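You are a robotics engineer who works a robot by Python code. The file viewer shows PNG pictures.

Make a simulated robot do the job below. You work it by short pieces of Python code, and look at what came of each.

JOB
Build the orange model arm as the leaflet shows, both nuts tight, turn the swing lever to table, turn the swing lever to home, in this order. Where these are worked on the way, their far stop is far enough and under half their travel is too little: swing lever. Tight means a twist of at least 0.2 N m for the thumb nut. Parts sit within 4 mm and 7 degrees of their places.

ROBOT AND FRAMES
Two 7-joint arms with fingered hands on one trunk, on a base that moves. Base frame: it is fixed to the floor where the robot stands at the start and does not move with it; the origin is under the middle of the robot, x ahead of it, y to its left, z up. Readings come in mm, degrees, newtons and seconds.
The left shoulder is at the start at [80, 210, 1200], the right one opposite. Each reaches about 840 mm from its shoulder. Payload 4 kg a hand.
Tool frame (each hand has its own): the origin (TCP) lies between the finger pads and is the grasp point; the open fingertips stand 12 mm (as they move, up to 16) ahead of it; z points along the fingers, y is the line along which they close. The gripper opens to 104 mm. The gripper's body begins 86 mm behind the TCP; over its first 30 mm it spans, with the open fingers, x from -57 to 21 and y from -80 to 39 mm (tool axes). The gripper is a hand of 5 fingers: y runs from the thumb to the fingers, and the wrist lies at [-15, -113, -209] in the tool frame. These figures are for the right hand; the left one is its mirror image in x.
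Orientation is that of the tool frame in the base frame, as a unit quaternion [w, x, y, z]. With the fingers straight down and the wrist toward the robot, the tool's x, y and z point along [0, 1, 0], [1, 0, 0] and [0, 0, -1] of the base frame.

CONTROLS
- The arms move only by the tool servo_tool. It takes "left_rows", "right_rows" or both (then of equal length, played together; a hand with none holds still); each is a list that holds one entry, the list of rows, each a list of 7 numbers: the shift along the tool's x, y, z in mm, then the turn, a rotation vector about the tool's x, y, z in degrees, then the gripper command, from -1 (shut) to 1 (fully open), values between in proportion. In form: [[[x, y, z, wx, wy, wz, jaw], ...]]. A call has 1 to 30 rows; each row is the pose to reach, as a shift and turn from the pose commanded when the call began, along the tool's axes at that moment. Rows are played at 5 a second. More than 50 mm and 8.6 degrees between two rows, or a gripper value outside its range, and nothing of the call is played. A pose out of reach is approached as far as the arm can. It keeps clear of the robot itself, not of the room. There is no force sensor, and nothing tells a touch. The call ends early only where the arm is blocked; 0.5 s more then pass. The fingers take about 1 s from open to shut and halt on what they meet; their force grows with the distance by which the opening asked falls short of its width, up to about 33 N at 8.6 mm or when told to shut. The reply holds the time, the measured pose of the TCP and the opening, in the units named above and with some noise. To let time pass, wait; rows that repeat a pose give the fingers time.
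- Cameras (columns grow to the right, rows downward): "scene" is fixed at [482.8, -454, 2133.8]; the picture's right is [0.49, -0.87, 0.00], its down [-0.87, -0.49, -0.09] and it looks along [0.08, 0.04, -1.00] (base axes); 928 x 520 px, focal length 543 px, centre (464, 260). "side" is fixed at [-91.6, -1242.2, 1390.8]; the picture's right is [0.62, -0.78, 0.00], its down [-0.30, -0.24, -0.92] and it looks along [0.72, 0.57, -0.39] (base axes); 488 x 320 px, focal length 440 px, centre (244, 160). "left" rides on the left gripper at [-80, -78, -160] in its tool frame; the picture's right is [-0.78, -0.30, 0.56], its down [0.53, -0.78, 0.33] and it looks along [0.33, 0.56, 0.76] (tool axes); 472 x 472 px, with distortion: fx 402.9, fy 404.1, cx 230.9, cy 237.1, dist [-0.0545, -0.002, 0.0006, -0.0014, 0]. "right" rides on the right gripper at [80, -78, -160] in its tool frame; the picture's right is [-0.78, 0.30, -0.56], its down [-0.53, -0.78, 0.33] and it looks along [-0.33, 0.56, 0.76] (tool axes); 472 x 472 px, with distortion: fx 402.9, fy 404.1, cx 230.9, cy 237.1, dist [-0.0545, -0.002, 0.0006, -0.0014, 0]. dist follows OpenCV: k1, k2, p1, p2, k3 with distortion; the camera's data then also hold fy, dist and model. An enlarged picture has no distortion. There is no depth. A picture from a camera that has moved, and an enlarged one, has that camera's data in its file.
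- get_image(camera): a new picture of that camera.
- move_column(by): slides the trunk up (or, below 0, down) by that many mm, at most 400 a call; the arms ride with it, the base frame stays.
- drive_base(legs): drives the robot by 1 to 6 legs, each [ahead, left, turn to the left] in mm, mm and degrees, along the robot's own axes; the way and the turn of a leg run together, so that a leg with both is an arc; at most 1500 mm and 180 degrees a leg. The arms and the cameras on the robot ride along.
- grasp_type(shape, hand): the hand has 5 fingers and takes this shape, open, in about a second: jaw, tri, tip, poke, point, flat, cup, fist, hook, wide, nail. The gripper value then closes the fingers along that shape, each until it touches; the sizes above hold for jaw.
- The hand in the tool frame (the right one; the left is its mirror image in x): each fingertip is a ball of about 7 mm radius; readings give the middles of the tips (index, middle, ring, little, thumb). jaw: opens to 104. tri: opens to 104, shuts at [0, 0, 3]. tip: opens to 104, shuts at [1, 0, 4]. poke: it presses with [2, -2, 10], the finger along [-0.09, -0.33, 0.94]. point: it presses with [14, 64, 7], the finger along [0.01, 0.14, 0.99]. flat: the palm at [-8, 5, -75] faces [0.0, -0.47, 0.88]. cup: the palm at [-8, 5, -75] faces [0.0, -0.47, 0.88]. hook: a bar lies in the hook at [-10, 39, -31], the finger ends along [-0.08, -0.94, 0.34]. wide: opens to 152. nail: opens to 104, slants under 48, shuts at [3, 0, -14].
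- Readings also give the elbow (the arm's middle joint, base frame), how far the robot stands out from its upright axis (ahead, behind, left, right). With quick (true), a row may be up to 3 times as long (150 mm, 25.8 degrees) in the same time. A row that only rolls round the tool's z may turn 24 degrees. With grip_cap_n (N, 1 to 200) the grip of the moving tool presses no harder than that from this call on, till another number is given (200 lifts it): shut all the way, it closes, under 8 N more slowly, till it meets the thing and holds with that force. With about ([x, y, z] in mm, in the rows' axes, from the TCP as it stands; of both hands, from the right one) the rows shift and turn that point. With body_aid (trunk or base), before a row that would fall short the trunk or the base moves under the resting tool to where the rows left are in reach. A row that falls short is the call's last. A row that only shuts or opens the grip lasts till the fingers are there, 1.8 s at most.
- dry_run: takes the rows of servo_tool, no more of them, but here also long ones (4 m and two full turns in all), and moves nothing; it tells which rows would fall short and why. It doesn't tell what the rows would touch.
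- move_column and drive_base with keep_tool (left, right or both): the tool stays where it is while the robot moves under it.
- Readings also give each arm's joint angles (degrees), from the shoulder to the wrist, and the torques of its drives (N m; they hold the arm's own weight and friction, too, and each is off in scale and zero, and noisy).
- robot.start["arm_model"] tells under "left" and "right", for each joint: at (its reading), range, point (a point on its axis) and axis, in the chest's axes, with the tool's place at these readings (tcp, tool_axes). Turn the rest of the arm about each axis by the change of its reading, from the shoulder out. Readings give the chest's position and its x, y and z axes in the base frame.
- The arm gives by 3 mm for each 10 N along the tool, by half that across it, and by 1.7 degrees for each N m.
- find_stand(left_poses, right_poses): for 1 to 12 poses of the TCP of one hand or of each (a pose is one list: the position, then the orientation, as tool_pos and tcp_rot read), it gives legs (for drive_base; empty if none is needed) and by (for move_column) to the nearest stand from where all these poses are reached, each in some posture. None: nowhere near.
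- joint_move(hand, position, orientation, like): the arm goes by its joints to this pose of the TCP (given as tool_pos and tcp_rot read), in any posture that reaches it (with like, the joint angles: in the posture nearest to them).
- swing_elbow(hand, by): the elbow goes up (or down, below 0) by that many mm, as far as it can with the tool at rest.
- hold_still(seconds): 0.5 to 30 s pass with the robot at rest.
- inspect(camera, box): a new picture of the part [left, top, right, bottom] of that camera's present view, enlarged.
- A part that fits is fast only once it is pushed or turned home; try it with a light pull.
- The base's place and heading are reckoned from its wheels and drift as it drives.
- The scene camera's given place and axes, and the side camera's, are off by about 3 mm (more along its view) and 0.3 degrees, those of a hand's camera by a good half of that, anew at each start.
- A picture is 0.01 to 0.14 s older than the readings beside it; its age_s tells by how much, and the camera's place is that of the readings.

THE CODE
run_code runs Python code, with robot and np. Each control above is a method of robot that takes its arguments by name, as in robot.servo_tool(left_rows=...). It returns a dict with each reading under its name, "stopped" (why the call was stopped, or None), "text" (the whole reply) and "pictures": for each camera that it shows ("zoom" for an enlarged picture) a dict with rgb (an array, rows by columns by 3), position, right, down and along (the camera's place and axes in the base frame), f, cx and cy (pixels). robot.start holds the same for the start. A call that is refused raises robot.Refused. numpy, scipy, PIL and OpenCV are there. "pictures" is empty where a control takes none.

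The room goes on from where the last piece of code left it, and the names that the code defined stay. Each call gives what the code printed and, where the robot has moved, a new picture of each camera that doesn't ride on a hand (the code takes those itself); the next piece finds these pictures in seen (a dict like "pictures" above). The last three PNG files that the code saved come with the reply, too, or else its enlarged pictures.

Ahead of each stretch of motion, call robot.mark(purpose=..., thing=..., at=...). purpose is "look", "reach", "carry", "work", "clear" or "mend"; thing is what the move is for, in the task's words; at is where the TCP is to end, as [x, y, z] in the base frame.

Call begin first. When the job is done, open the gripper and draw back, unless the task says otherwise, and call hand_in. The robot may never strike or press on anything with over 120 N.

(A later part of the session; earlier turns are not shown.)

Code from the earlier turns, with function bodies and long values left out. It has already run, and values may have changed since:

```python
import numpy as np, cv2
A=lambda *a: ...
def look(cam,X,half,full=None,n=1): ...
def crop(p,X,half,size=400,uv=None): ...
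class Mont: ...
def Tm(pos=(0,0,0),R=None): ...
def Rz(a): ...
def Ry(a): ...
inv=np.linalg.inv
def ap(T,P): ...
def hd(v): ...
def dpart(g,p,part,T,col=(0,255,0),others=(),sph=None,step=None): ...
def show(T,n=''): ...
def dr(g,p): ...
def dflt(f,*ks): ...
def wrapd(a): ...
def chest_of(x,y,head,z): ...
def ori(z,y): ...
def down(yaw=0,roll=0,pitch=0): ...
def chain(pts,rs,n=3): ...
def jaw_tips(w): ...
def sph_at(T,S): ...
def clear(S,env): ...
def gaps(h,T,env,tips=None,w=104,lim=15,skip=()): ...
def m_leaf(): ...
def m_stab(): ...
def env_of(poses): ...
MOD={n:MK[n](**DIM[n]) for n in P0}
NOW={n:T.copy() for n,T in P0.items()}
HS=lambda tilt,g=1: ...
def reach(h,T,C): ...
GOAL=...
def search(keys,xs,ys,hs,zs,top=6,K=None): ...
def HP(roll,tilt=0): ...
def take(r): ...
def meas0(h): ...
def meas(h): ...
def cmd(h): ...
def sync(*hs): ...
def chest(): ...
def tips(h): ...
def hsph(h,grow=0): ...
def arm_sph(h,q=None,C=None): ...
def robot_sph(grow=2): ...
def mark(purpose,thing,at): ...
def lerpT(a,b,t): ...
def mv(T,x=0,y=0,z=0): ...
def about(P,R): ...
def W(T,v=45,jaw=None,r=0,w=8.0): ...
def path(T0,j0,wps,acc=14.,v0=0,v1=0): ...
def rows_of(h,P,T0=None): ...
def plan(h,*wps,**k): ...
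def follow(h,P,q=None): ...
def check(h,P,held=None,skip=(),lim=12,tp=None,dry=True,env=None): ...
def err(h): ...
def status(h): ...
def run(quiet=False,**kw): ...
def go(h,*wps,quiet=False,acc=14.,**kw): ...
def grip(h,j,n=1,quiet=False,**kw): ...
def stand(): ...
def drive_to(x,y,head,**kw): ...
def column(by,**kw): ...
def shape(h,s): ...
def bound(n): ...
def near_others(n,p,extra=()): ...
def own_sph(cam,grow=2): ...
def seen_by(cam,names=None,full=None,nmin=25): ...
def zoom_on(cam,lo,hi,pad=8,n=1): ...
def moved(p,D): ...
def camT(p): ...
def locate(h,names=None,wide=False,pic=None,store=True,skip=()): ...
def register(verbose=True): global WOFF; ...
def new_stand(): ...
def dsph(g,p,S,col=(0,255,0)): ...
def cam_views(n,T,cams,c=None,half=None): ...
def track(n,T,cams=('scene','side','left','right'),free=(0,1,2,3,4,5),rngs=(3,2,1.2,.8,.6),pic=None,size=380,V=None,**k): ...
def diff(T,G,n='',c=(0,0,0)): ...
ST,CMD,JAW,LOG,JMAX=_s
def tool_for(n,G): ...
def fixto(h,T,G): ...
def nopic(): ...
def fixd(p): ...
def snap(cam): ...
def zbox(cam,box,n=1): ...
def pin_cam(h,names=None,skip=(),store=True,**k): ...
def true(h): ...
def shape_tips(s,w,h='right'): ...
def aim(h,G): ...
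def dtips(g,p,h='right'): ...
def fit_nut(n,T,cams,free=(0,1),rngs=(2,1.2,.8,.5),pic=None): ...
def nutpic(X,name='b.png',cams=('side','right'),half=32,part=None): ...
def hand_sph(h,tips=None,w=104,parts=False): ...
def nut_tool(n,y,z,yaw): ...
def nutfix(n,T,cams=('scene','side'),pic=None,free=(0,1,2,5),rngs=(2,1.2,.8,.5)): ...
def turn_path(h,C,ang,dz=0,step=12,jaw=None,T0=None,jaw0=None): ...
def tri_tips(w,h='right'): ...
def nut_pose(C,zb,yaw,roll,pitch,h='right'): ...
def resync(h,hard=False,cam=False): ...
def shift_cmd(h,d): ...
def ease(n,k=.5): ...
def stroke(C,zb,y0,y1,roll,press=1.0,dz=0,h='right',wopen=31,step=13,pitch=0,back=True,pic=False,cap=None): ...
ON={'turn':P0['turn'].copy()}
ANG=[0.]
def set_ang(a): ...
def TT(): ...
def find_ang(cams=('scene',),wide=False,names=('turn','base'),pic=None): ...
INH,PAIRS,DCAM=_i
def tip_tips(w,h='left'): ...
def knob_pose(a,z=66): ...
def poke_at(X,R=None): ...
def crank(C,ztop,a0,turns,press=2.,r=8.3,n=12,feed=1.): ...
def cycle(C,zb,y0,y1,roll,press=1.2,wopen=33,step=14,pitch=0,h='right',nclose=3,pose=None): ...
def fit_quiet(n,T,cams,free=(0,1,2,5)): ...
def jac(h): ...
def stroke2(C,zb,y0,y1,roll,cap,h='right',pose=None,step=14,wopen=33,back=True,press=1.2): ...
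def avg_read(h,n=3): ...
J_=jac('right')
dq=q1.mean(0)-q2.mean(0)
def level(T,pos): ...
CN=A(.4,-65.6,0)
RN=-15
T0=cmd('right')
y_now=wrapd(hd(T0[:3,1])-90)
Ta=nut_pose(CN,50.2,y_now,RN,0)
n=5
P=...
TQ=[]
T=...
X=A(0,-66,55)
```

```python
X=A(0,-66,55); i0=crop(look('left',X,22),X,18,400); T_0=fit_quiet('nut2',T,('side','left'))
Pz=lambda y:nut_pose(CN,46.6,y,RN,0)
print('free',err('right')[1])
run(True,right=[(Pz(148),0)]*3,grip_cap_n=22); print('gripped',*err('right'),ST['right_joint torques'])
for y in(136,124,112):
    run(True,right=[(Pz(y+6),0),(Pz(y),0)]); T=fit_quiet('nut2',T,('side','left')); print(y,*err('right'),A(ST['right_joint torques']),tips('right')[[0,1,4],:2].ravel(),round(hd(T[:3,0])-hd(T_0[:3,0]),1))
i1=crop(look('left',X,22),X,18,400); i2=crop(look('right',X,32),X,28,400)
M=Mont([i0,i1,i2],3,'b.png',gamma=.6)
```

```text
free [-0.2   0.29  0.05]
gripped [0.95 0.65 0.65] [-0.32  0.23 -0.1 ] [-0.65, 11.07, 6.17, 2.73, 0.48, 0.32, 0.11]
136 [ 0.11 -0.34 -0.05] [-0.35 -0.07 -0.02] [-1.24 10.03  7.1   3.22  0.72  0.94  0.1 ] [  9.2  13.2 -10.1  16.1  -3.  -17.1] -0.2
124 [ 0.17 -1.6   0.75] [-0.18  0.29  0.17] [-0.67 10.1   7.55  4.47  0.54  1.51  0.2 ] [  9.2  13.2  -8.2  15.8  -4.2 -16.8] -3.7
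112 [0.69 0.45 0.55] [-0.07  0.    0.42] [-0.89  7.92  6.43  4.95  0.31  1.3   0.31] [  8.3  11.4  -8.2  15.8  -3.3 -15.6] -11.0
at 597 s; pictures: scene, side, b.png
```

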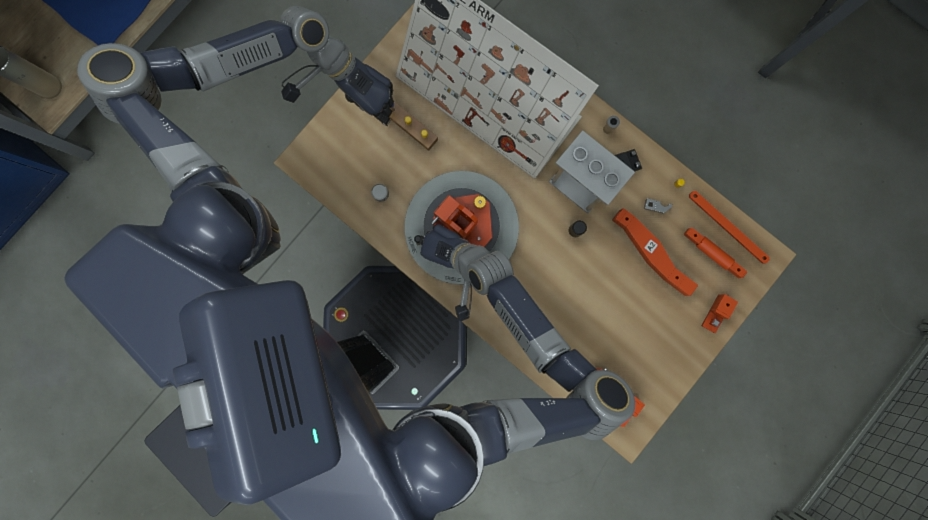

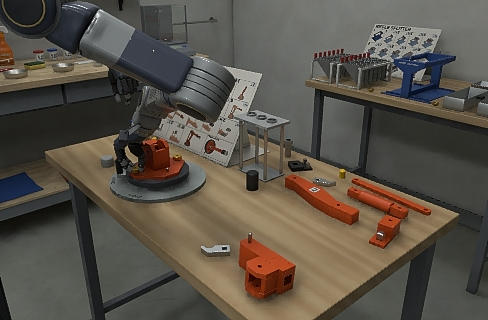

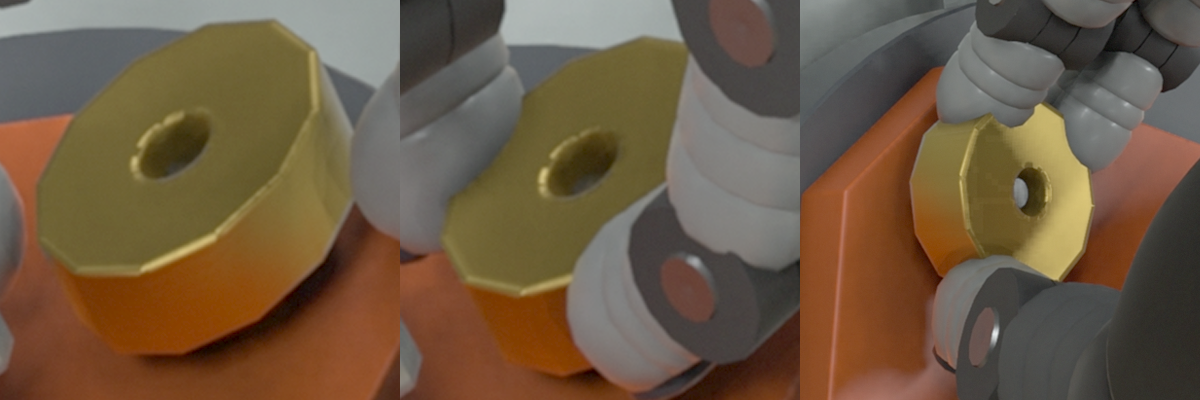

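```python
for y in(100,90):
    run(True,right=[(Pz(y+5.5),0),(Pz(y),0)]); T=fit_quiet('nut2',T,('side','left')); print(y,*err('right'),A(ST['right_joint torques']),tips('right')[[0,1,4],:2].ravel(),round(hd(T[:3,0])-hd(T_0[:3,0]),1))
tq1=A(ST['right_joint torques']); a1=err('right')[1]
i1=crop(look('left',X,22),X,18,400); i2=crop(look('right',X,32),X,28,400)
M=Mont([i0,i1,i2],3,'b.png',gamma=.6)
```

```text
100 [1.22 0.22 0.65] [-0.13 -0.18  0.59] [-2.08  7.02  5.54  5.38  0.43  1.51  0.36] [  9.5  11.4 -10.1  15.7  -3.3 -15.6] -19.1
90 [ 0.52  0.54 -0.75] [-0.35  0.05  0.9 ] [-1.5   5.98  5.16  6.24  0.25  1.37  0.47] [  8.8   9.8  -9.8  15.9  -3.3 -15.6] -23.5
at 599 s; pictures: scene, side, b.png
```

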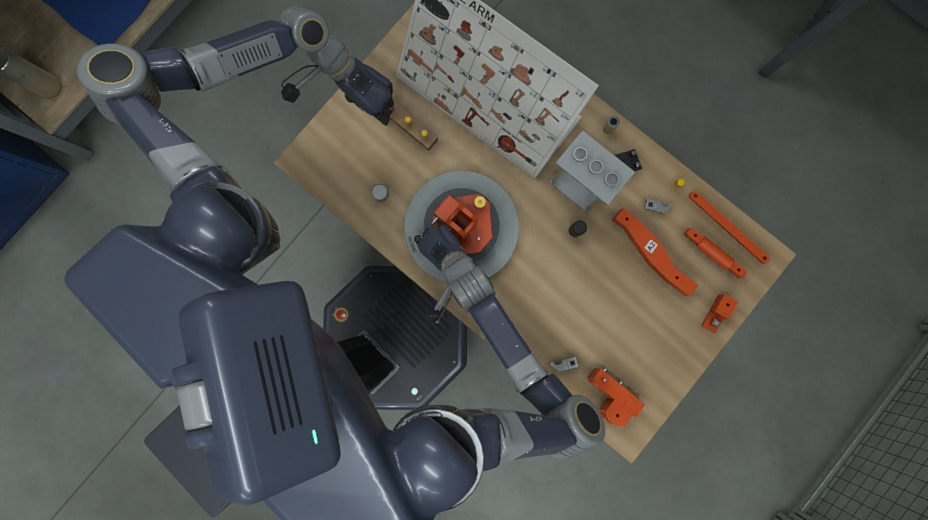

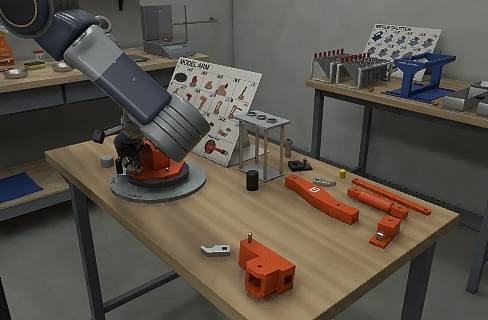

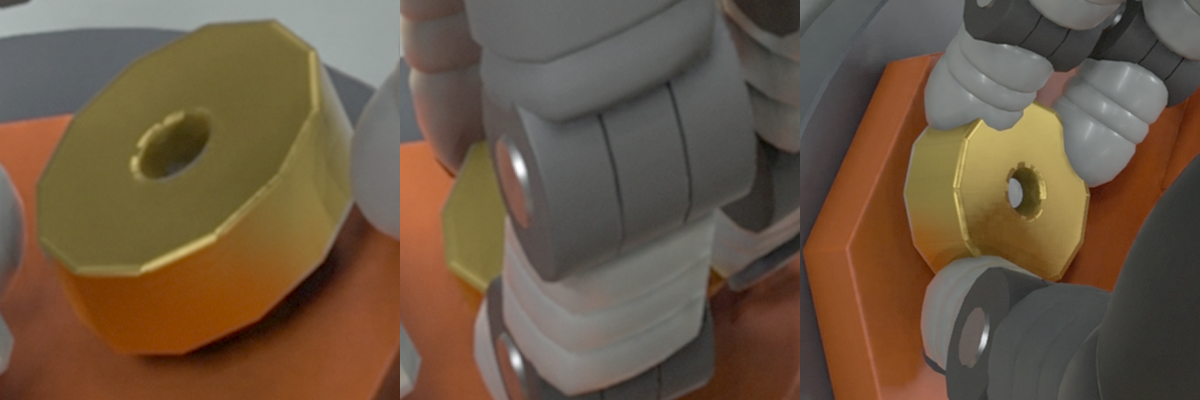

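```python
s_=A(.4,.4,.3,.3,.1,.1,.03)
for Mz in(0,-.2,-.4,-.6):
    r_=dq-J_[:,5]*Mz; Fw=np.linalg.lstsq(J_[:,:3]/s_[:,None],r_/s_,rcond=None)[0]; print('far',Mz,Fw,(r_-J_[:,:3]@Fw))
print(J_.round(3))
Jn=jac('right'); print(Jn[6].round(3)); nopic()
```

```text
far 0 [-4.69  7.36 -0.33] [ 0.    0.01 -0.27 -0.86 -0.15  0.23  0.23]
far -0.2 [-4.53  7.61 -1.26] [-0.31  0.15 -0.1  -0.43 -0.08  0.08  0.1 ]
far -0.4 [-4.36  7.85 -2.19] [-0.63  0.3   0.07  0.   -0.01 -0.07 -0.04]
far -0.6 [-4.2   8.09 -3.12] [-0.94  0.45  0.23  0.43  0.06 -0.22 -0.17]
[[ 0.38  0.22  0.    0.   -0.   -1.  ]
 [ 0.14  0.42  0.29  0.95 -0.32  0.  ]
 [-0.2   0.23  0.3   0.29  0.85 -0.44]
 [-0.26 -0.3   0.15 -0.04  0.47  0.88]
 [-0.15 -0.09  0.11 -0.66  0.65 -0.38]
 [-0.1   0.21  0.01  0.7   0.37 -0.61]
 [-0.01 -0.03  0.01 -0.6  -0.14 -0.79]]
[-0.01 -0.04 -0.   -0.6   0.2  -0.77]
at 599 s; pictures: n.png
```

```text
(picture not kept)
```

```python
ON['nut2']=Tm((0,-66,46),Rz(hd(T[:3,0]))); set_ang(0); e=env_of(NOW)
def cyl_pose(C,z,yaw,roll=0,pitch=0): return Tm((C[0],C[1],z),down(yaw,roll,pitch))@Tm((0,-.3,-3.6))
for yaw,roll in[(0,0),(0,8),(15,8),(-15,8),(30,8)]:
    print(yaw,roll,gaps('right',cyl_pose((52,0),46+36,yaw,roll),e,tri_tips(44),lim=25),gaps('right',cyl_pose(NOW['motor'][:3,3],36,yaw,roll),e,tri_tips(50),lim=25))
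Tg=cyl_pose(NOW['motor'][:3,3],36,10,6)
c0=cmd('right'); c1=Pz(108)
P=[(Pz(96),0),(Pz(102),33),(c1,33)]+path(c1,33,[W(mv(c1,y=-6,z=25),v=12,r=10),W(mv(c1,x=30,y=-15,z=85),v=30,r=40),W(mv(Tg,x=-20,y=-40,z=95),v=45,r=50,jaw=52),W(mv(Tg,z=30),v=20,jaw=52)])
check('right',P,tp=lambda j:tri_tips(max(j,20)),dry=False,skip=('nut2',))
```

```text
0 0 {'base': (7.4, 'f0')} {'stab': (-4.5, 'f1'), 'motor': (8.5, 'tip')}
0 8 {'base': (10.3, 'f0')} {'stab': (-5.3, 'f0'), 'motor': (8.5, 'tip')}
15 8 {'base': (1.3, 'f0')} {'stab': (-13.0, 'f1'), 'motor': (8.5, 'tip')}
-15 8 {'base': (6.5, 'th')} {'stab': (-2.9, 'f0'), 'A2': (20.8, 'f1'), 'motor': (8.5, 'tip')}
30 8 {'base': (-6.2, 'f0'), 'nut1': (24.6, 'f1')} {'stab': (-4.6, 'f1'), 'motor': (8.5, 'tip')}
right 24 rows; margin 27 end q [ 48.  46. -86.  77.  41. -47.  19.] gaps {'turn/f0': (2.7, 1), 'base/tip': (1.6, 0), 'turn/f1': (3.1, 2), 'stab/f1': (-10.5, 22)}
at 599 s; pictures: none, as the robot has not moved
```

```python
C_=chest()
def mingap(h,T,e,tp,skip=()): 
    g=gaps(h,T,e,tp,lim=60,skip=skip); k=min(g,key=lambda k:g[k][0]) if g else None
    return (g[k][0],k+'/'+g[k][1]) if k else (60,'')
for roll in(10,0,-10,-20):
    print('roll',roll,'pick',[(y,mingap('right',cyl_pose(NOW['motor'][:3,3],38,y,roll),e,tri_tips(46),('motor',))[0]) for y in(-90,-70,-50,-35,45,60,75,90,110)])
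    print('      put',[(y,mingap('right',cyl_pose((52,0),46+38,y,roll),e,tri_tips(42),('motor',))[0]) for y in(-40,-20,-5,10,150,165,180)])
print([(y,int(reach('right',cyl_pose(NOW['motor'][:3,3],38,y,10),C_)[0])) for y in(-90,-70,-50,60,90)]); nopic()
```

```text
roll 10 pick [(-90, 26.6), (-70, 26.6), (-50, 20.5), (-35, 10.9), (45, -4.7), (60, -14.3), (75, -12.3), (90, -14.1), (110, -16.2)]
      put [(-40, -5.3), (-20, 4.8), (-5, 13.1), (10, 4.4), (150, -6.6), (165, -4.5), (180, -6.7)]
roll 0 pick [(-90, 14.6), (-70, 14.6), (-50, 14.5), (-35, 6.0), (45, -3.8), (60, -14.4), (75, -10.3), (90, -9.3), (110, -13.1)]
      put [(-40, -7.3), (-20, 1.5), (-5, 9.5), (10, 1.9), (150, -5.9), (165, -2.0), (180, 0.9)]
roll -10 pick [(-90, -7.3), (-70, -2.6), (-50, -2.6), (-35, -3.0), (45, -2.1), (60, -0.9), (75, 5.1), (90, 3.8), (110, -3.4)]
      put [(-40, -9.8), (-20, -0.3), (-5, 4.5), (10, 1.1), (150, -5.0), (165, 1.9), (180, 8.3)]
roll -20 pick [(-90, -28.4), (-70, -24.5), (-50, -10.0), (-35, -9.1), (45, 9.4), (60, 12.0), (75, 16.2), (90, 18.0), (110, 12.7)]
      put [(-40, -12.8), (-20, -2.6), (-5, 3.6), (10, -0.5), (150, -3.8), (165, 3.5), (180, 11.5)]
[(-90, 31), (-70, 40), (-50, 54), (60, 37), (90, -99)]
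at 599 s; pictures: n.png
```

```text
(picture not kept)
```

```python
Tg=cyl_pose(NOW['motor'][:3,3],38,-50,10)
P=[(Pz(96),0),(Pz(102),33),(c1,33)]+path(c1,33,[W(mv(c1,y=-6,z=25),v=12,r=10),W(Tm((40,-75,150),down(80,-8)),v=30,r=40),W(Tm((200,80,130),down(-25,8)),v=45,r=50,jaw=52),W(mv(Tg,z=32),v=20,jaw=52)])
check('right',P,tp=lambda j:tri_tips(max(j,20)),dry=True,skip=('nut2',))
mark('clear','thumb nut',mv(c1,z=80)); run(True,right=P[:9])
mark('reach','black motor cylinder',Tg); run(right=P[9:])
find_ang(); pin_cam('right'); resync('right',cam=True); print(err('right'))
NOW['motor']=track('motor',NOW['motor'],('scene','side','right'),free=(0,1),rngs=(1.5,.8,.6),pic='a.png')
```

```text
right 28 rows; margin 26 end q [ 29.  35. -70.  79.  -3. -79.  89.] gaps {'turn/f0': (2.7, 1), 'base/tip': (1.6, 0), 'turn/f1': (3.1, 2)}
  dry: every row is in reach
right t 606.4 at [212.64 165.57  74.13] off [ 0.46 -1.24  0.58] [ 0.06 -0.14 -0.09] w 50.6 q [ 27.  32. -66.  80.  -7. -80.  87.]
turntable at -0.02
right sees ['tube', 'A2', 'wrist', 'link', 'motor', 'nut1', 'base', 'turn', 'jawR'] n 1707 med 0.11 in 0.86 delta [ 0.43  0.4   0.26  0.02 -0.06  0.02] sd [0.31 0.18 0.42 0.06 0.06 0.03]
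  used [ 0.26  0.24  0.24  0.01 -0.04  0.02] hand shift [0.23 0.21 0.18]
(array([ 0.3 , -0.8 , -0.04]), array([ 0.06, -0.12, -0.05]))
motor ['side', 'right'] fit: n [202, 194] med 0.13 in 0.83 moved [-0.09  0.13] sd [0.08 0.07]
at 606 s; pictures: scene, side, a.png
```

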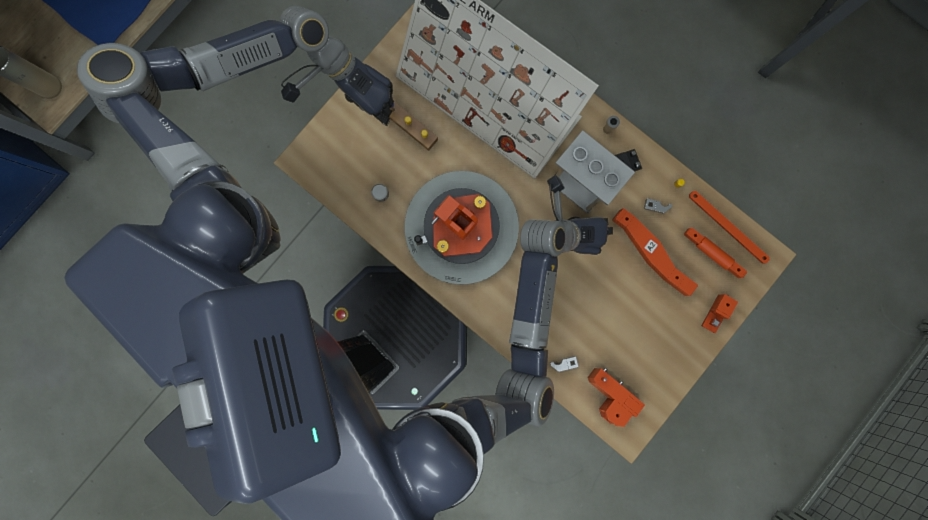

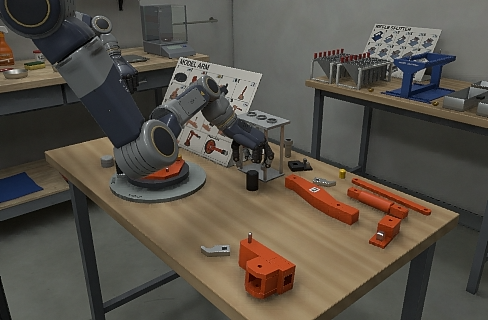

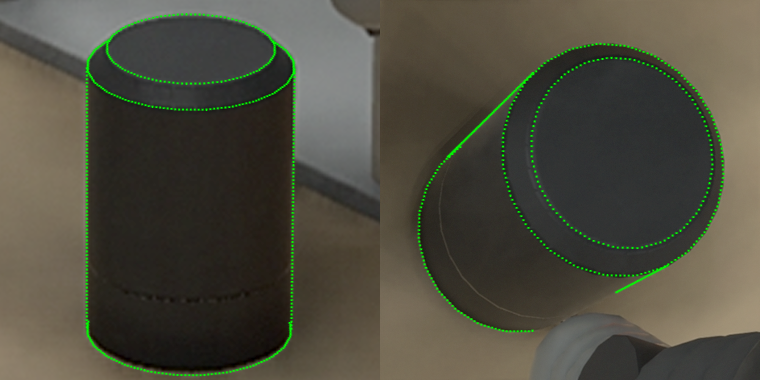

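```python
go('right',W(Tg,v=14,jaw=46),quiet=True)
grip('right',0,3,grip_cap_n=12); print(tips('right')[[0,1,4]])
def cylfix(n,T,cams=('scene','side','left','right'),pic='a.png',free=(0,1,2,3,4),rngs=(3,2,1.2,.8,.5),**k):
    T=track(n,T,cams,pic=pic,free=free,rngs=rngs,**k); z=T[:3,2]; print('   at',T[:3,3],'axis',z*57.3); return T
T=cylfix('motor',NOW['motor'],('side','right'),pic='b.png')
assert np.linalg.norm(T[:3,3]-NOW['motor'][:3,3])<4
INH['motor']=inv(cmd('right'))@T; del NOW['motor']
PEG=ap(NOW['base'],(51.8,0,22)); print(PEG)
Gn=Tm(PEG+A(0,0,5),Rz(hd(T[:3,0])+45)); Th=Gn@inv(INH['motor']); c0=cmd('right')
P=plan('right',W(mv(c0,z=10),v=8),W(mv(c0,y=-25,z=55),v=25,r=25),W(mv(Th,x=45,y=25,z=22),v=40,r=35),W(mv(Th,z=12),v=20,r=10),W(Th,v=8))
check('right',P,held=('motor',INH['motor']),dry=False)
mark('carry','black motor cylinder',Th); run(right=P)
pin_cam('right'); resync('right',cam=True); pin_cam('left')
T=cylfix('motor',true('right')@INH['motor']); print(T[:3,3]-PEG)
```

```text
right t 609.2 at [210.27 165.77  39.82] off [-1.91 -1.04 -1.72] [ 0.06 -0.14 -0.11] w 27.6 q [ 27.  31. -68.  74.  -8. -74.  90.]
[[  8.1  20.1   4.4]
 [ -9.2  18.2   4.1]
 [ -0.6 -22.    2.9]]
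motor ['side', 'right'] fit: n [120, 164] med 0.16 in 0.82 moved [-1.69 -0.91  0.51  0.52  0.75] sd [0.12 0.1  0.14 0.25 0.32] 
   at [209.89 166.93   0.52] axis [ 0.75 -0.52 57.29]
[51.55  0.15 58.  ]
right 14 rows; margin 32 end q [  58.   20. -110.  111.   -8.  -76.   61.] gaps {'table/held': (5.2, 0), 'base/held': (9.1, 13)}
right t 612.4 at [ 51.8    0.99 104.61] off [-0.81 -0.57  0.56] [-0.21 -0.   -0.02] w 26.5 q [  59.   17. -111.  111.  -10.  -76.   59.]
right sees ['base', 'grip', 'A2', 'jawR', 'vial', 'turn', 'ycap', 'link', 'foot'] n 1892 med 0.14 in 0.81 delta [ 1.36 -0.09 -0.14  0.1   0.09 -0.1 ] sd [0.11 0.16 0.17 0.05 0.06 0.02]
  used [ 1.14 -0.14 -0.06  0.05  0.03 -0.09] hand shift [ 0.81  0.03 -0.2 ]
left sees ['base', 'turn', 'A2', 'foot', 'link', 'tube', 'gcap', 'jawR', 'nut1'] n 3895 med 0.15 in 0.81 delta [ 0.93 -0.2   0.38 -0.08  0.01  0.01] sd [0.2  0.08 0.16 0.04 0.04 0.02]
  used [ 0.86 -0.2   0.33 -0.08 -0.    0.  ] hand shift [ 0.86 -0.04  0.44]
motor ['side', 'left', 'right'] fit: n [161, 45, 152] med 0.13 in 0.84 moved [-2.05  0.18  1.17  0.01  1.34] sd [0.08 0.08 0.1  0.21 0.23] 
   at [48.96 -0.35 64.13] axis [ 1.37  0.15 57.28]
[-2.59 -0.51  6.13]
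at 612 s; pictures: scene, side, b.png, a.png
```

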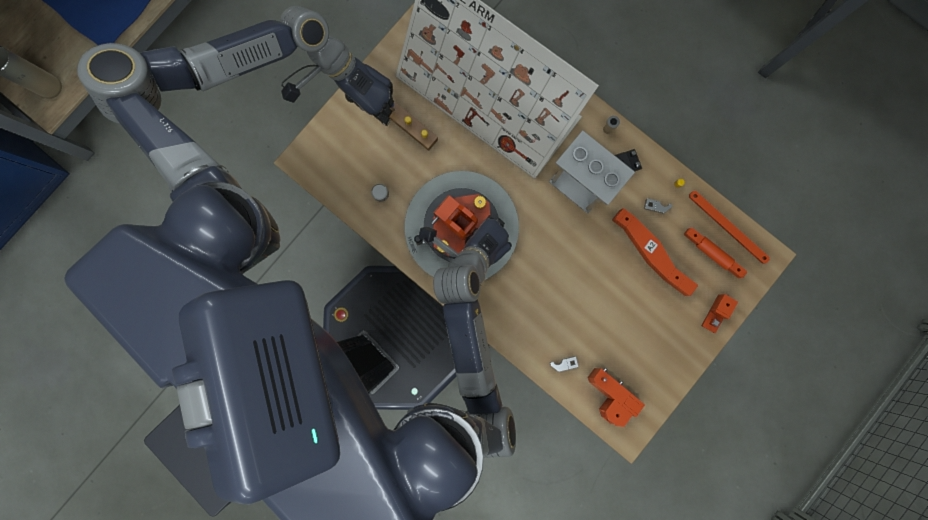

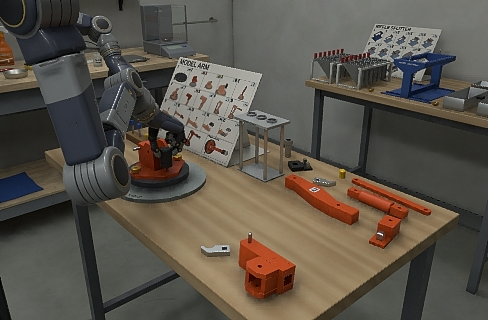

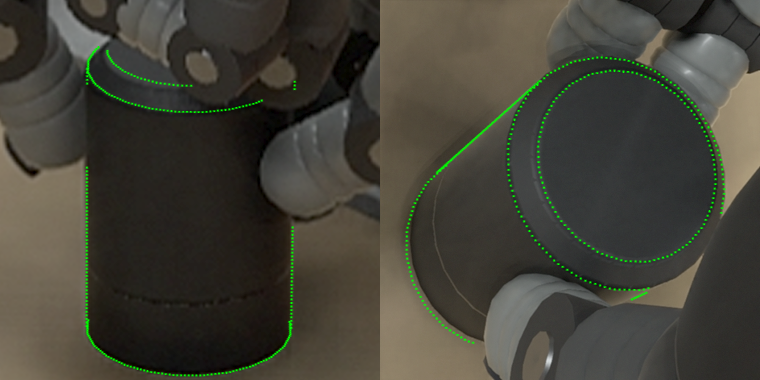

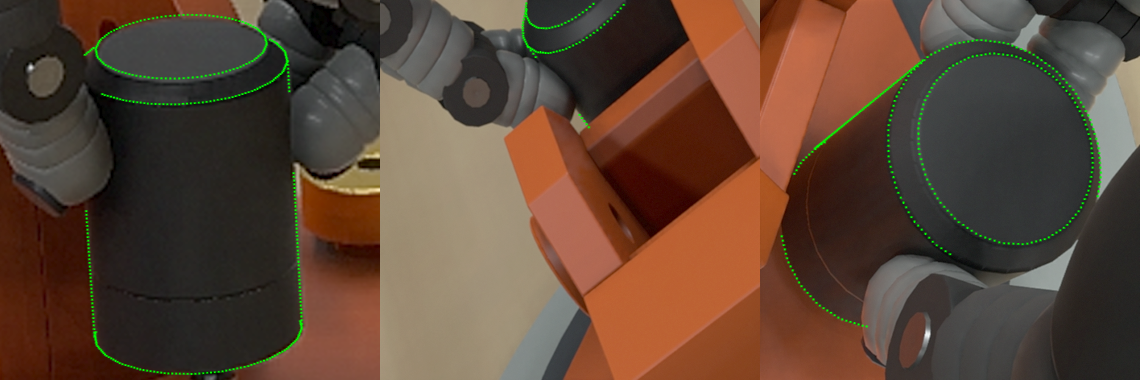

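```python
Gn=level(T,PEG+A(0,0,1.8))
go('right',W(fixto('right',T,Gn),v=2.5,w=2),quiet=True); pin_cam('right',store=False)
T=cylfix('motor',Gn,rngs=(1.5,1,.6),pic=None); d=T[:3,3]-PEG; print(d)
assert np.hypot(*d[:2])<1.2
c0=fixto('right',T,level(T,PEG+A(0,0,1))); mark('work','black motor cylinder',mv(c0,z=-13))
go('right',W(c0,v=1.5),W(mv(c0,z=-5),v=2),W(mv(c0,z=-14.5),v=3))
pin_cam('right',store=False); T=cylfix('motor',Tm(PEG-A(0,0,11.5),T[:3,:3]),('side','right')); print(T[:3,3]-PEG,tips('right')[[0,1,4]])
```

```text
right sees ['base', 'grip', 'A2', 'jawR', 'vial', 'link', 'turn', 'ycap', 'foot'] n 1861 med 0.16 in 0.83 delta [ 1.33 -0.77  0.46  0.04 -0.06 -0.06] sd [0.12 0.18 0.19 0.05 0.06 0.02]
  used [ 1.32 -0.77  0.46  0.02 -0.07 -0.06] hand shift [ 0.97 -0.64  0.18]
motor ['side', 'left', 'right'] fit: n [163, 45, 151] med 0.15 in 0.82 moved [ 1.24 -0.49 -0.38  0.14 -0.1 ] sd [0.08 0.09 0.11 0.24 0.2 ] 
   at [52.83 -0.28 59.42] axis [-0.1  -0.14 57.3 ]
[ 1.28 -0.43  1.42]
Traceback (most recent call last):
  File "code88", line 5, in <module>
    assert np.hypot(*d[:2])<1.2
           ^^^^^^^^^^^^^^^^^^^^
AssertionError
at 613 s; pictures: scene, side, 1509_zoom.png, 1511_zoom.png, 1513_zoom.png
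```

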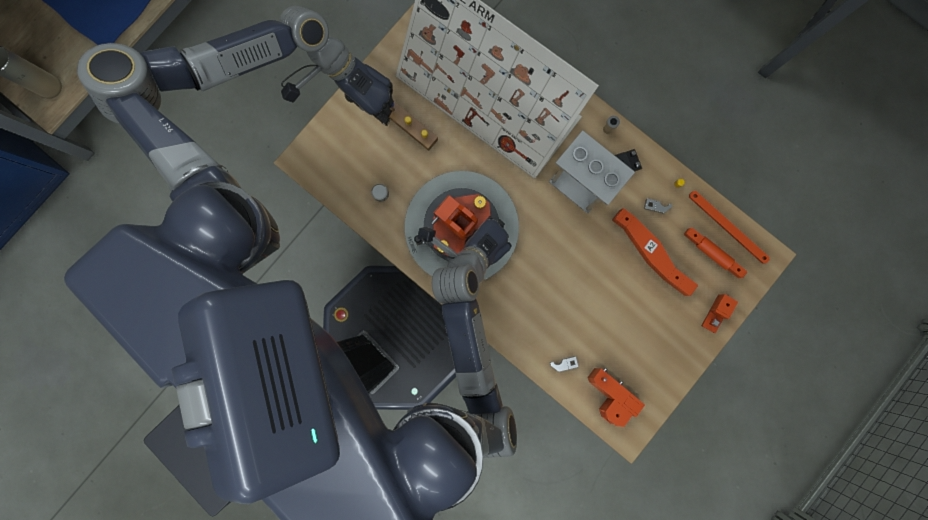

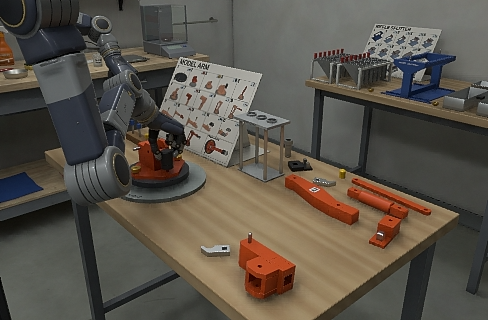

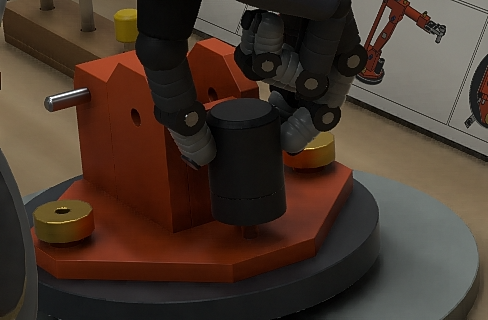

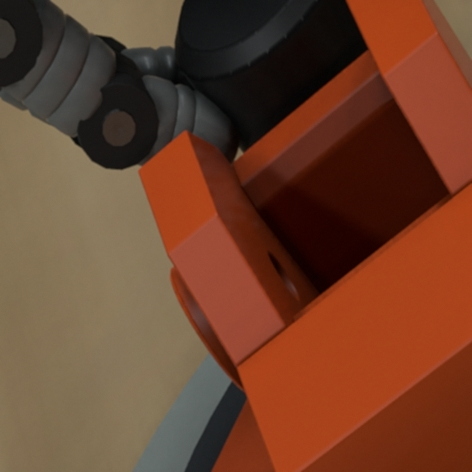

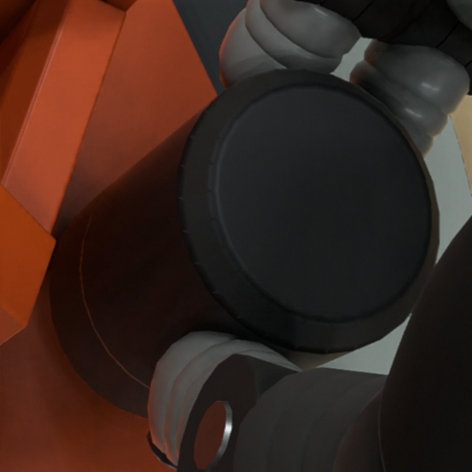

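```python
nopic()
c0=mv(cmd('right'),-d[0]*.75,-d[1]*.75,-.6); mark('work','black motor cylinder',mv(c0,z=-13))
go('right',W(c0,v=1.5),W(mv(c0,z=-5),v=2),W(mv(c0,z=-14.5),v=3))
pin_cam('right',store=False); T=cylfix('motor',Tm(PEG-A(0,0,11.5),T[:3,:3]),('side','right')); print(T[:3,3]-PEG,tips('right')[[0,1,4]])
```

```text
right t 615.2 at [52.4   1.46 85.59] off [-0.89 -0.81  1.17] [0.13 0.16 0.01] w 27.1 q [  60.   18. -114.  108.  -11.  -74.   62.]
right sees ['base', 'grip', 'A2', 'jawR', 'vial', 'ycap', 'link', 'foot', 'nut2'] n 1835 med 0.16 in 0.80 delta [-0.38 -0.12 -0.47  0.06 -0.05 -0.  ] sd [0.12 0.18 0.17 0.05 0.06 0.02]
  used [-0.41 -0.19 -0.38  0.04 -0.02 -0.  ] hand shift [-0.45 -0.23 -0.61]
motor ['side', 'right'] fit: n [163, 132] med 0.11 in 0.83 moved [ 0.16  0.02 -0.37  0.13 -0.1 ] sd [0.1  0.08 0.11 0.24 0.26] 
   at [51.76  0.24 46.13] axis [-0.2  -0.27 57.3 ]
[  0.21   0.08 -11.87] [[  8.2  18.4   3.8]
 [ -9.2  18.2   4.1]
 [ -0.2 -22.2   3.1]]
at 615 s; pictures: scene, side, n.png, a.png
```

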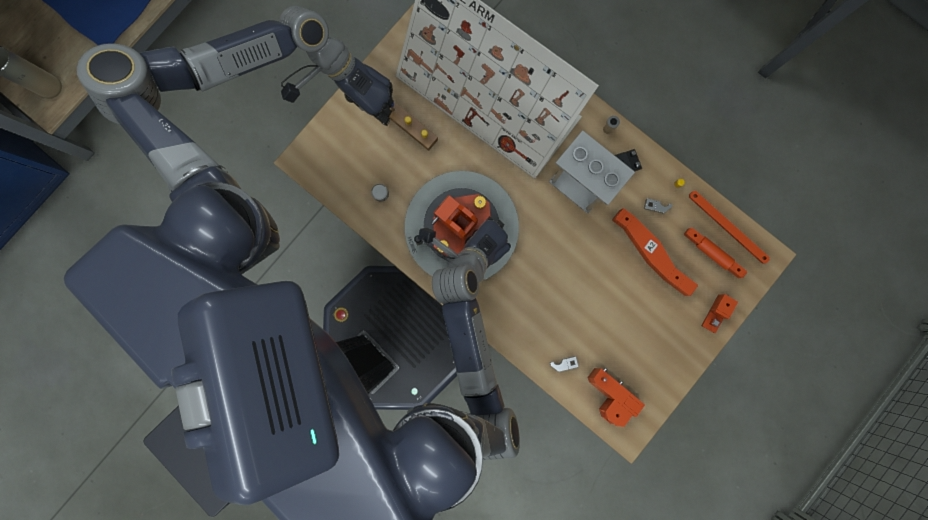

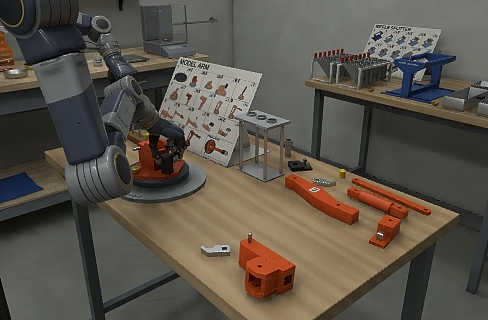

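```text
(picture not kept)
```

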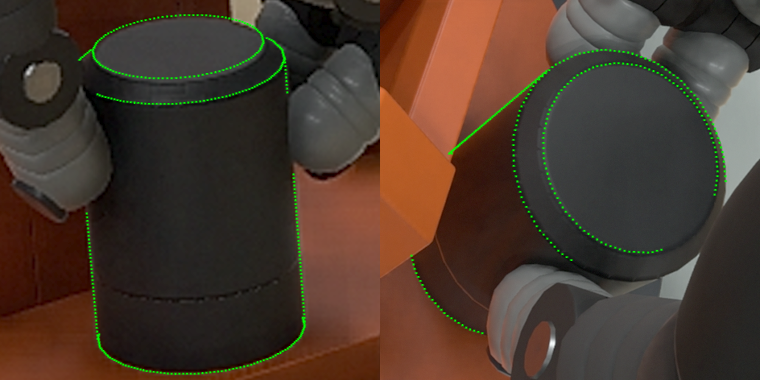

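```python
c0=cmd('right')
go('right',W(mv(c0,z=-5),v=2)); print(A(ST['right_joint torques']))
T1=cylfix('motor',T,('side',),free=(2,),pic=None,rngs=(1.5,1,.6))
go('right',W(mv(c0,z=4.2),v=3)); print(A(ST['right_joint torques']))
T2=cylfix('motor',T,('side',),free=(2,),rngs=(3,2,1,.6))
```

```text
right t 616.3 at [51.82  0.74 84.19] off [-1.47 -1.52  4.77] [0.38 0.26 0.06] w 29.0 q [  60.   19. -115.  108.  -11.  -73.   62.]
[-0.94  3.06  0.86  1.1   0.14 -0.43 -0.02]
motor ['side'] fit: n [168] med 0.16 in 0.72 moved [-0.01] sd [0.11] 
   at [51.76  0.24 46.12] axis [-0.2  -0.27 57.3 ]
right t 617.5 at [53.18  1.09 86.19] off [-0.11 -1.18 -2.43] [-0.1  -0.09  0.02] w 27.3 q [  60.   18. -114.  108.  -11.  -74.   61.]
[-0.79  2.61  3.18  7.69 -1.5   1.32  0.26]
motor ['side'] fit: n [165] med 0.14 in 0.70 moved [0.08] sd [0.12] 
   at [51.76  0.24 46.21] axis [-0.2  -0.27 57.3 ]
at 618 s; pictures: scene, side, a.png
```

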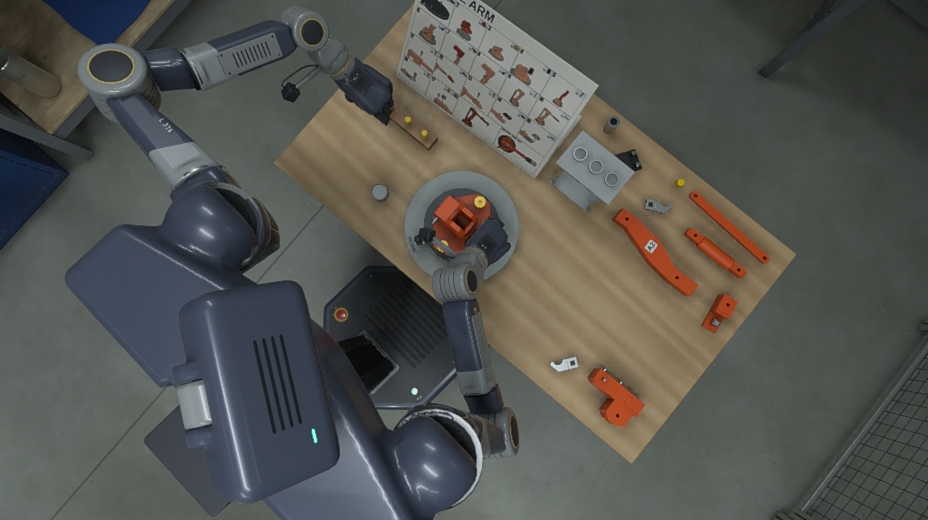

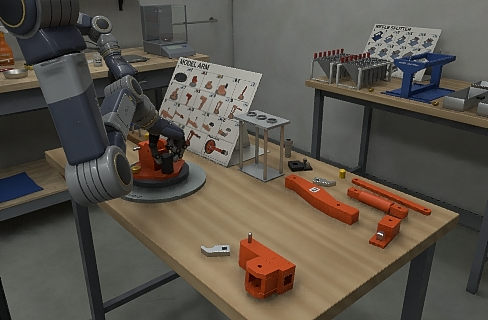

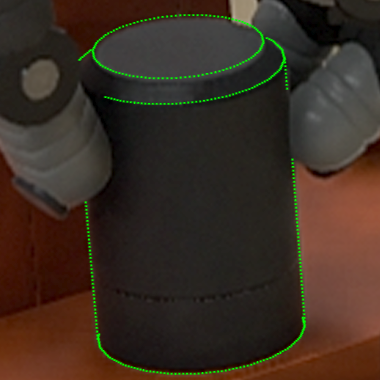

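```python
nopic()
ON['motor']=Tm((51.7,.2,46)); set_ang(ANG[0]); e=env_of(NOW); C_=chest()
def gA2(t,a=13.7,c=(19.5,0,80)):
    R=ori((0,1,0),(np.cos(np.radians(a)),0,-np.sin(np.radians(a))))@Ry(-t); return Tm(c,R)@Tm((0,-.5,-3.6))
GOAL['A2']=ON['base']@Tm((0,0,59.8))
for t in(0,10,20,30):
    G=gA2(t); print(t,(GOAL['A2']@G)[:3,2],'pick',int(reach('right',NOW['A2']@G,C_)[0]),mingap('right',NOW['A2']@G,e,tri_tips(66),('A2',)),'put',[int(reach('right',mv(GOAL['A2']@G,z=z),C_)[0]) for z in(0,85)],mingap('right',GOAL['A2']@G,e,tri_tips(60),('A2',)),ap(G,tri_tips(44))[[0,1,4]].round(1).tolist())
```

```text
0 [0.01 1.   0.  ] pick 40 (7.6, 'table/tip') put [29, 26] (13.2, 'base/f3') [[49.2, 0.4, 81.5], [44.7, 0.2, 65.2], [-10.1, -0.5, 87.5]]
10 [-0.03  0.99 -0.17] pick 42 (6.1, 'table/tip') put [32, 27] (19.1, 'base/f3') [[49.2, 1.9, 81.3], [44.7, -1.3, 65.3], [-10.0, -0.4, 87.6]]
20 [-0.08  0.94 -0.33] pick 40 (4.7, 'table/tip') put [34, 21] (25.7, 'base/f3') [[49.0, 3.3, 80.9], [44.8, -2.7, 65.6], [-10.0, -0.4, 87.7]]
30 [-0.11  0.87 -0.49] pick 36 (3.4, 'table/tip') put [28, 6] (34.8, 'base/f3') [[48.9, 4.6, 80.2], [45.0, -4.0, 66.2], [-10.0, -0.3, 87.7]]
at 618 s; pictures: n.png
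```

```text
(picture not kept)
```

```python
GA=gA2(10); Tg=NOW['A2']@GA; c0=mv(cmd('right'),z=-2.5)
P=[(c0,0),(c0,46),(c0,46)]+path(c0,46,[W(mv(c0,x=3,z=30),v=14,r=12),W(mv(c0,x=70,y=10,z=70),v=35,r=50),W(mv(Tg,x=-20,y=-50,z=110),v=45,r=60,jaw=72),W(mv(Tg,z=42),v=22,jaw=72)])
check('right',P,tp=lambda j:tri_tips(max(j,30)),dry=False,skip=())
mark('clear','black motor cylinder',mv(c0,z=40)); run(True,right=P[:8])
mark('reach','lower arm A2',Tg); run(right=P[8:])
pin_cam('right'); resync('right',cam=True); print(err('right'))
show(track('motor',NOW['motor'],('scene','side'),free=(0,1,2),rngs=(1.5,.8,.6))); find_ang()
T=track('A2',NOW['A2'],('scene','side','right'),free=(0,1,5),rngs=(1.5,.8,.6),pic='a.png')
```

```text
right 19 rows; margin 28 end q [ 36.  51. -69.  52.  22. -49.  26.] gaps {'motor/tip': (-3.5, 0)}
right t 623.2 at [375.63 241.29  61.38] off [-1.53  0.57  0.83] [-0.03  0.11 -0.07] w 70.0 q [ 37.  52. -73.  54.  24. -50.  29.]
right sees ['A2', 'link', 'jawR', 'elbow', 'ycap', 'jawL'] n 855 med 0.06 in 0.92 delta [-0.95 -0.61 -0.01  0.09 -0.06  0.03] sd [0.35 0.26 0.71 0.15 0.21 0.11]
  used [-0.69 -0.57  0.15  0.03  0.    0.04] hand shift [-0.71 -0.62  0.18]
(array([-0.35,  0.52,  0.4 ]), array([-0.04,  0.09, -0.08]))
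motor ['scene', 'side'] fit: n [158, 197] med 0.14 in 0.91 moved [ 0.37 -0.08  0.22] sd [0.08 0.07 0.13] 
 pos [52.07  0.1  46.22] ypr [-0.02  0.    0.  ]
turntable at 0.06
A2 ['scene', 'side', 'right'] fit: n [350, 718, 286] med 0.10 in 0.92 moved [-0.01  0.06 -0.02] sd [0.06 0.03 0.02]
at 623 s; pictures: scene, side, a.png
```

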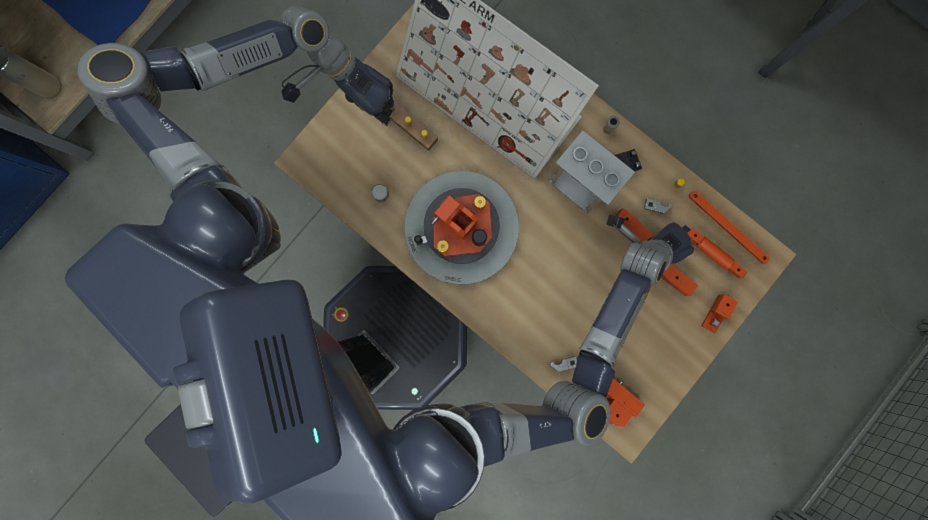

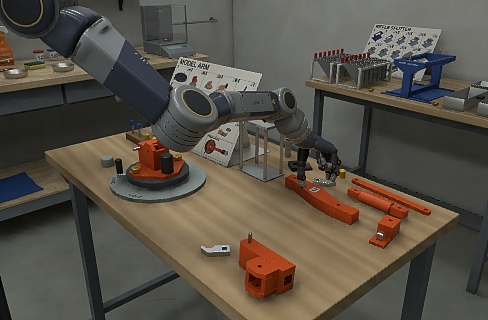

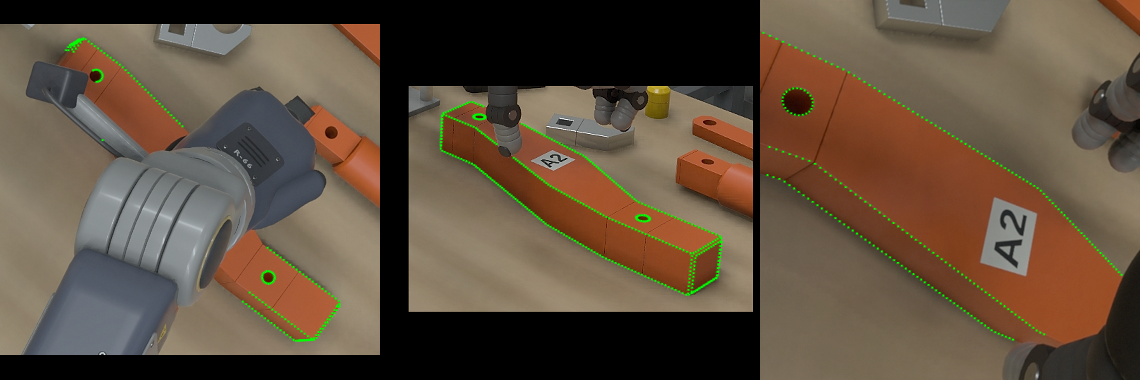

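```python
nopic(); ON['motor']=Tm((51.9,.1,46.1)); set_ang(0)
go('right',W(Tg,v=15,jaw=64),quiet=True)
grip('right',0,4,grip_cap_n=22); print(tips('right')[[0,1,4]])
INH['A2']=inv(cmd('right'))@NOW['A2']; del NOW['A2']
mark('carry','lower arm A2',GOAL['A2']@GA)
c0=cmd('right'); go('right',W(mv(c0,z=10),v=7),W(mv(c0,y=-10,z=55),v=22)); print(tips('right')[[0,1,4]])
pin_cam('right',store=False); T0_=true('right')@INH['A2']; T=track('A2',T0_,('scene','side','right'),rngs=(6,4,3,2,1.2,.8,.6),pic='a.png'); diff(T,T0_,'slip',(19.5,0,80))
```

```text
right t 626.9 at [377.58 240.9   18.25] off [ 0.41  0.18 -0.29] [-0.19  0.1  -0.17] w 38.1 q [ 34.  50. -72.  46.  22. -43.  29.]
[[  7.8  27.1   4.3]
 [ -7.5  24.9   3.2]
 [  0.4 -27.5   2.4]]
right t 628.5 at [378.82 228.9   73.35] off [ 1.66 -1.82 -0.2 ] [-0.03  0.11 -0.06] w 38.0 q [ 40.  52. -73.  59.  23. -53.  28.]
[[  7.8  27.1   4.3]
 [ -7.5  24.9   3.2]
 [  0.4 -27.5   2.4]]
right sees ['link', 'jawR', 'ycap', 'tube', 'jawL'] n 701 med 0.09 in 0.86 delta [ 0.   -1.07 -1.01 -0.08  0.07  0.14] sd [0.38 0.55 0.97 0.27 0.21 0.18]
  used [-0.18 -1.09 -0.88 -0.13  0.02  0.02] hand shift [-0.14 -0.95 -0.77]
A2 ['scene', 'side', 'right'] fit: n [443, 665, 258] med 0.13 in 0.89 moved [-1.49  1.    0.84  1.02  0.13  0.95] sd [0.06 0.06 0.06 0.12 0.04 0.03] 
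slip off [-1.47  0.89  0.84] turn [1.02 0.13 0.95]
at 628 s; pictures: scene, side, n.png, a.png
```

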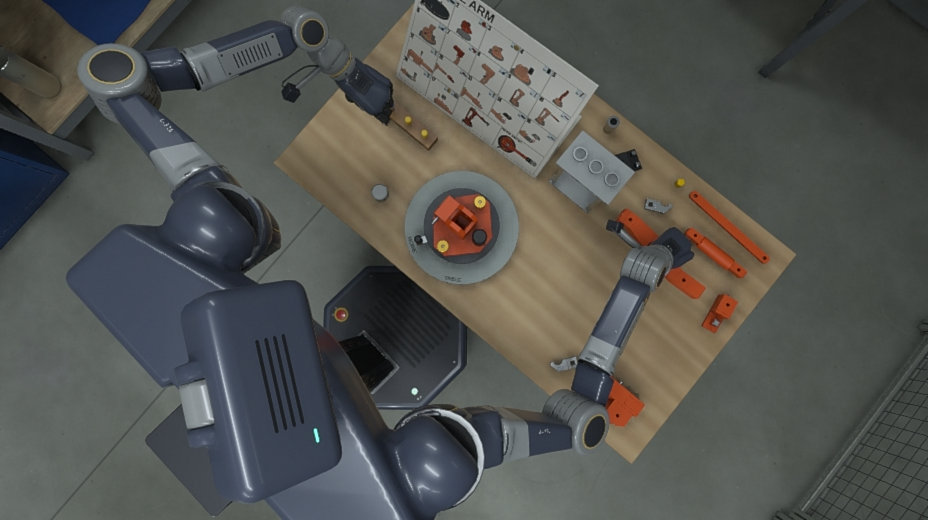

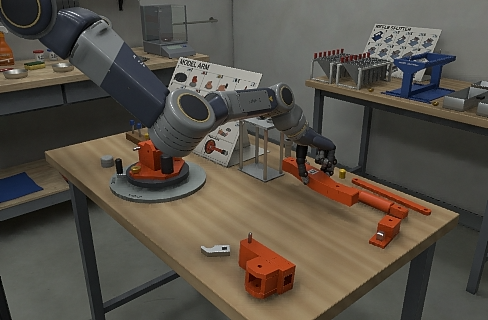

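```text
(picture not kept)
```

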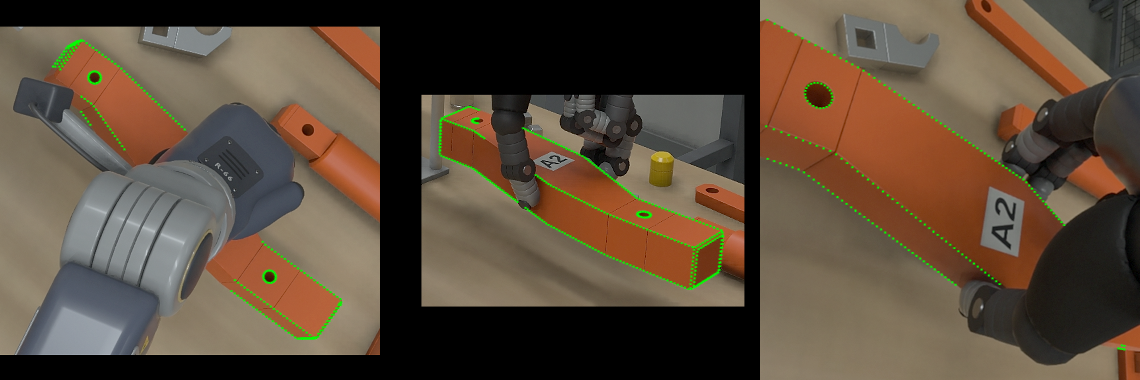

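```python
nopic(); INH['A2']=inv(true('right'))@T
GOAL['A2']=NOW['base']@Tm((0,0,59.8)); Th=mv(GOAL['A2'],z=81)@inv(INH['A2']); c0=cmd('right')
def at(T,p): T=T.copy(); T[:3,3]=p; return T
P=plan('right',W(at(lerpT(c0,Th,.3),(345,140,210)),v=40,r=70,w=7),W(at(lerpT(c0,Th,.85),(140,20,285)),v=40,r=60,w=7),W(mv(Th,z=18),v=30,r=14,w=7),W(Th,v=8))
check('right',P,held=('A2',INH['A2']),lim=25)
print(np.array([q for q,m_ in follow('right',P)])[::3].round())
```

```text
right 22 rows; margin -2 end q [  44.  -33.  -97.   96. -104.  -80.  174.] gaps {'stab/held': (22.7, 4), 'base/held': (7.4, 21)}
  dry: every row is in reach
[[  41.   50.  -72.   61.   22.  -54.   29.]
 [  56.   43.  -72.   86.   17.  -62.   41.]
 [  67.   29.  -71.  108.    9.  -68.   52.]
 [  76.   -3.  -74.  122.  -12.  -64.   53.]
 [  61.  -40.  -61.  129.  -35.  -39.   62.]
 [  43.  -53.  -64.  124.  -94.  -34.  131.]
 [  40.  -45.  -82.  106. -112.  -64.  167.]
 [  44.  -33.  -97.   96. -104.  -80.  174.]]
at 628 s; pictures: scene, side, n.png
```

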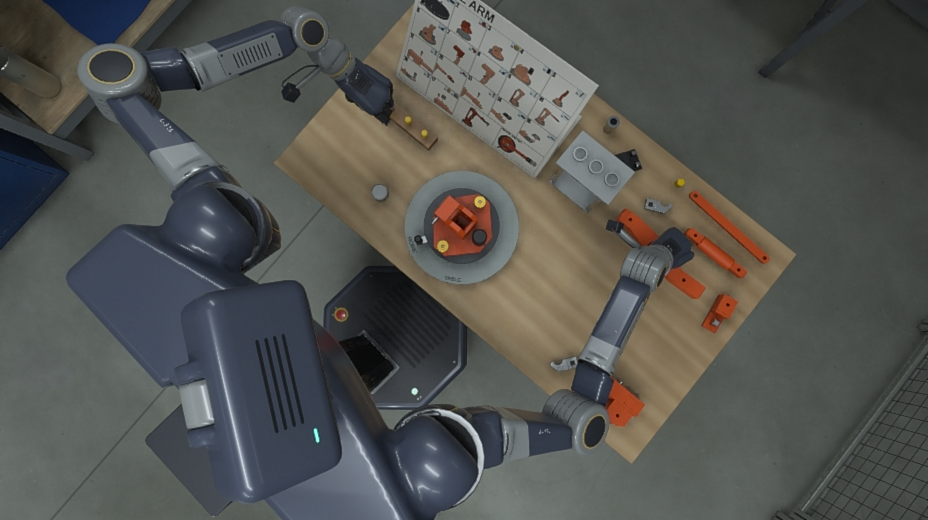

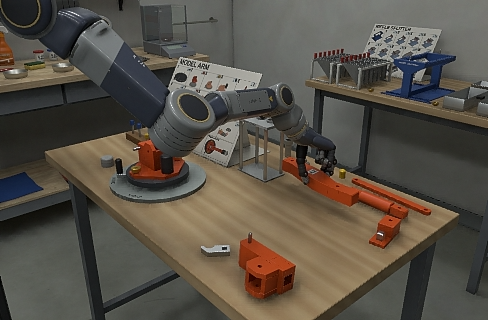

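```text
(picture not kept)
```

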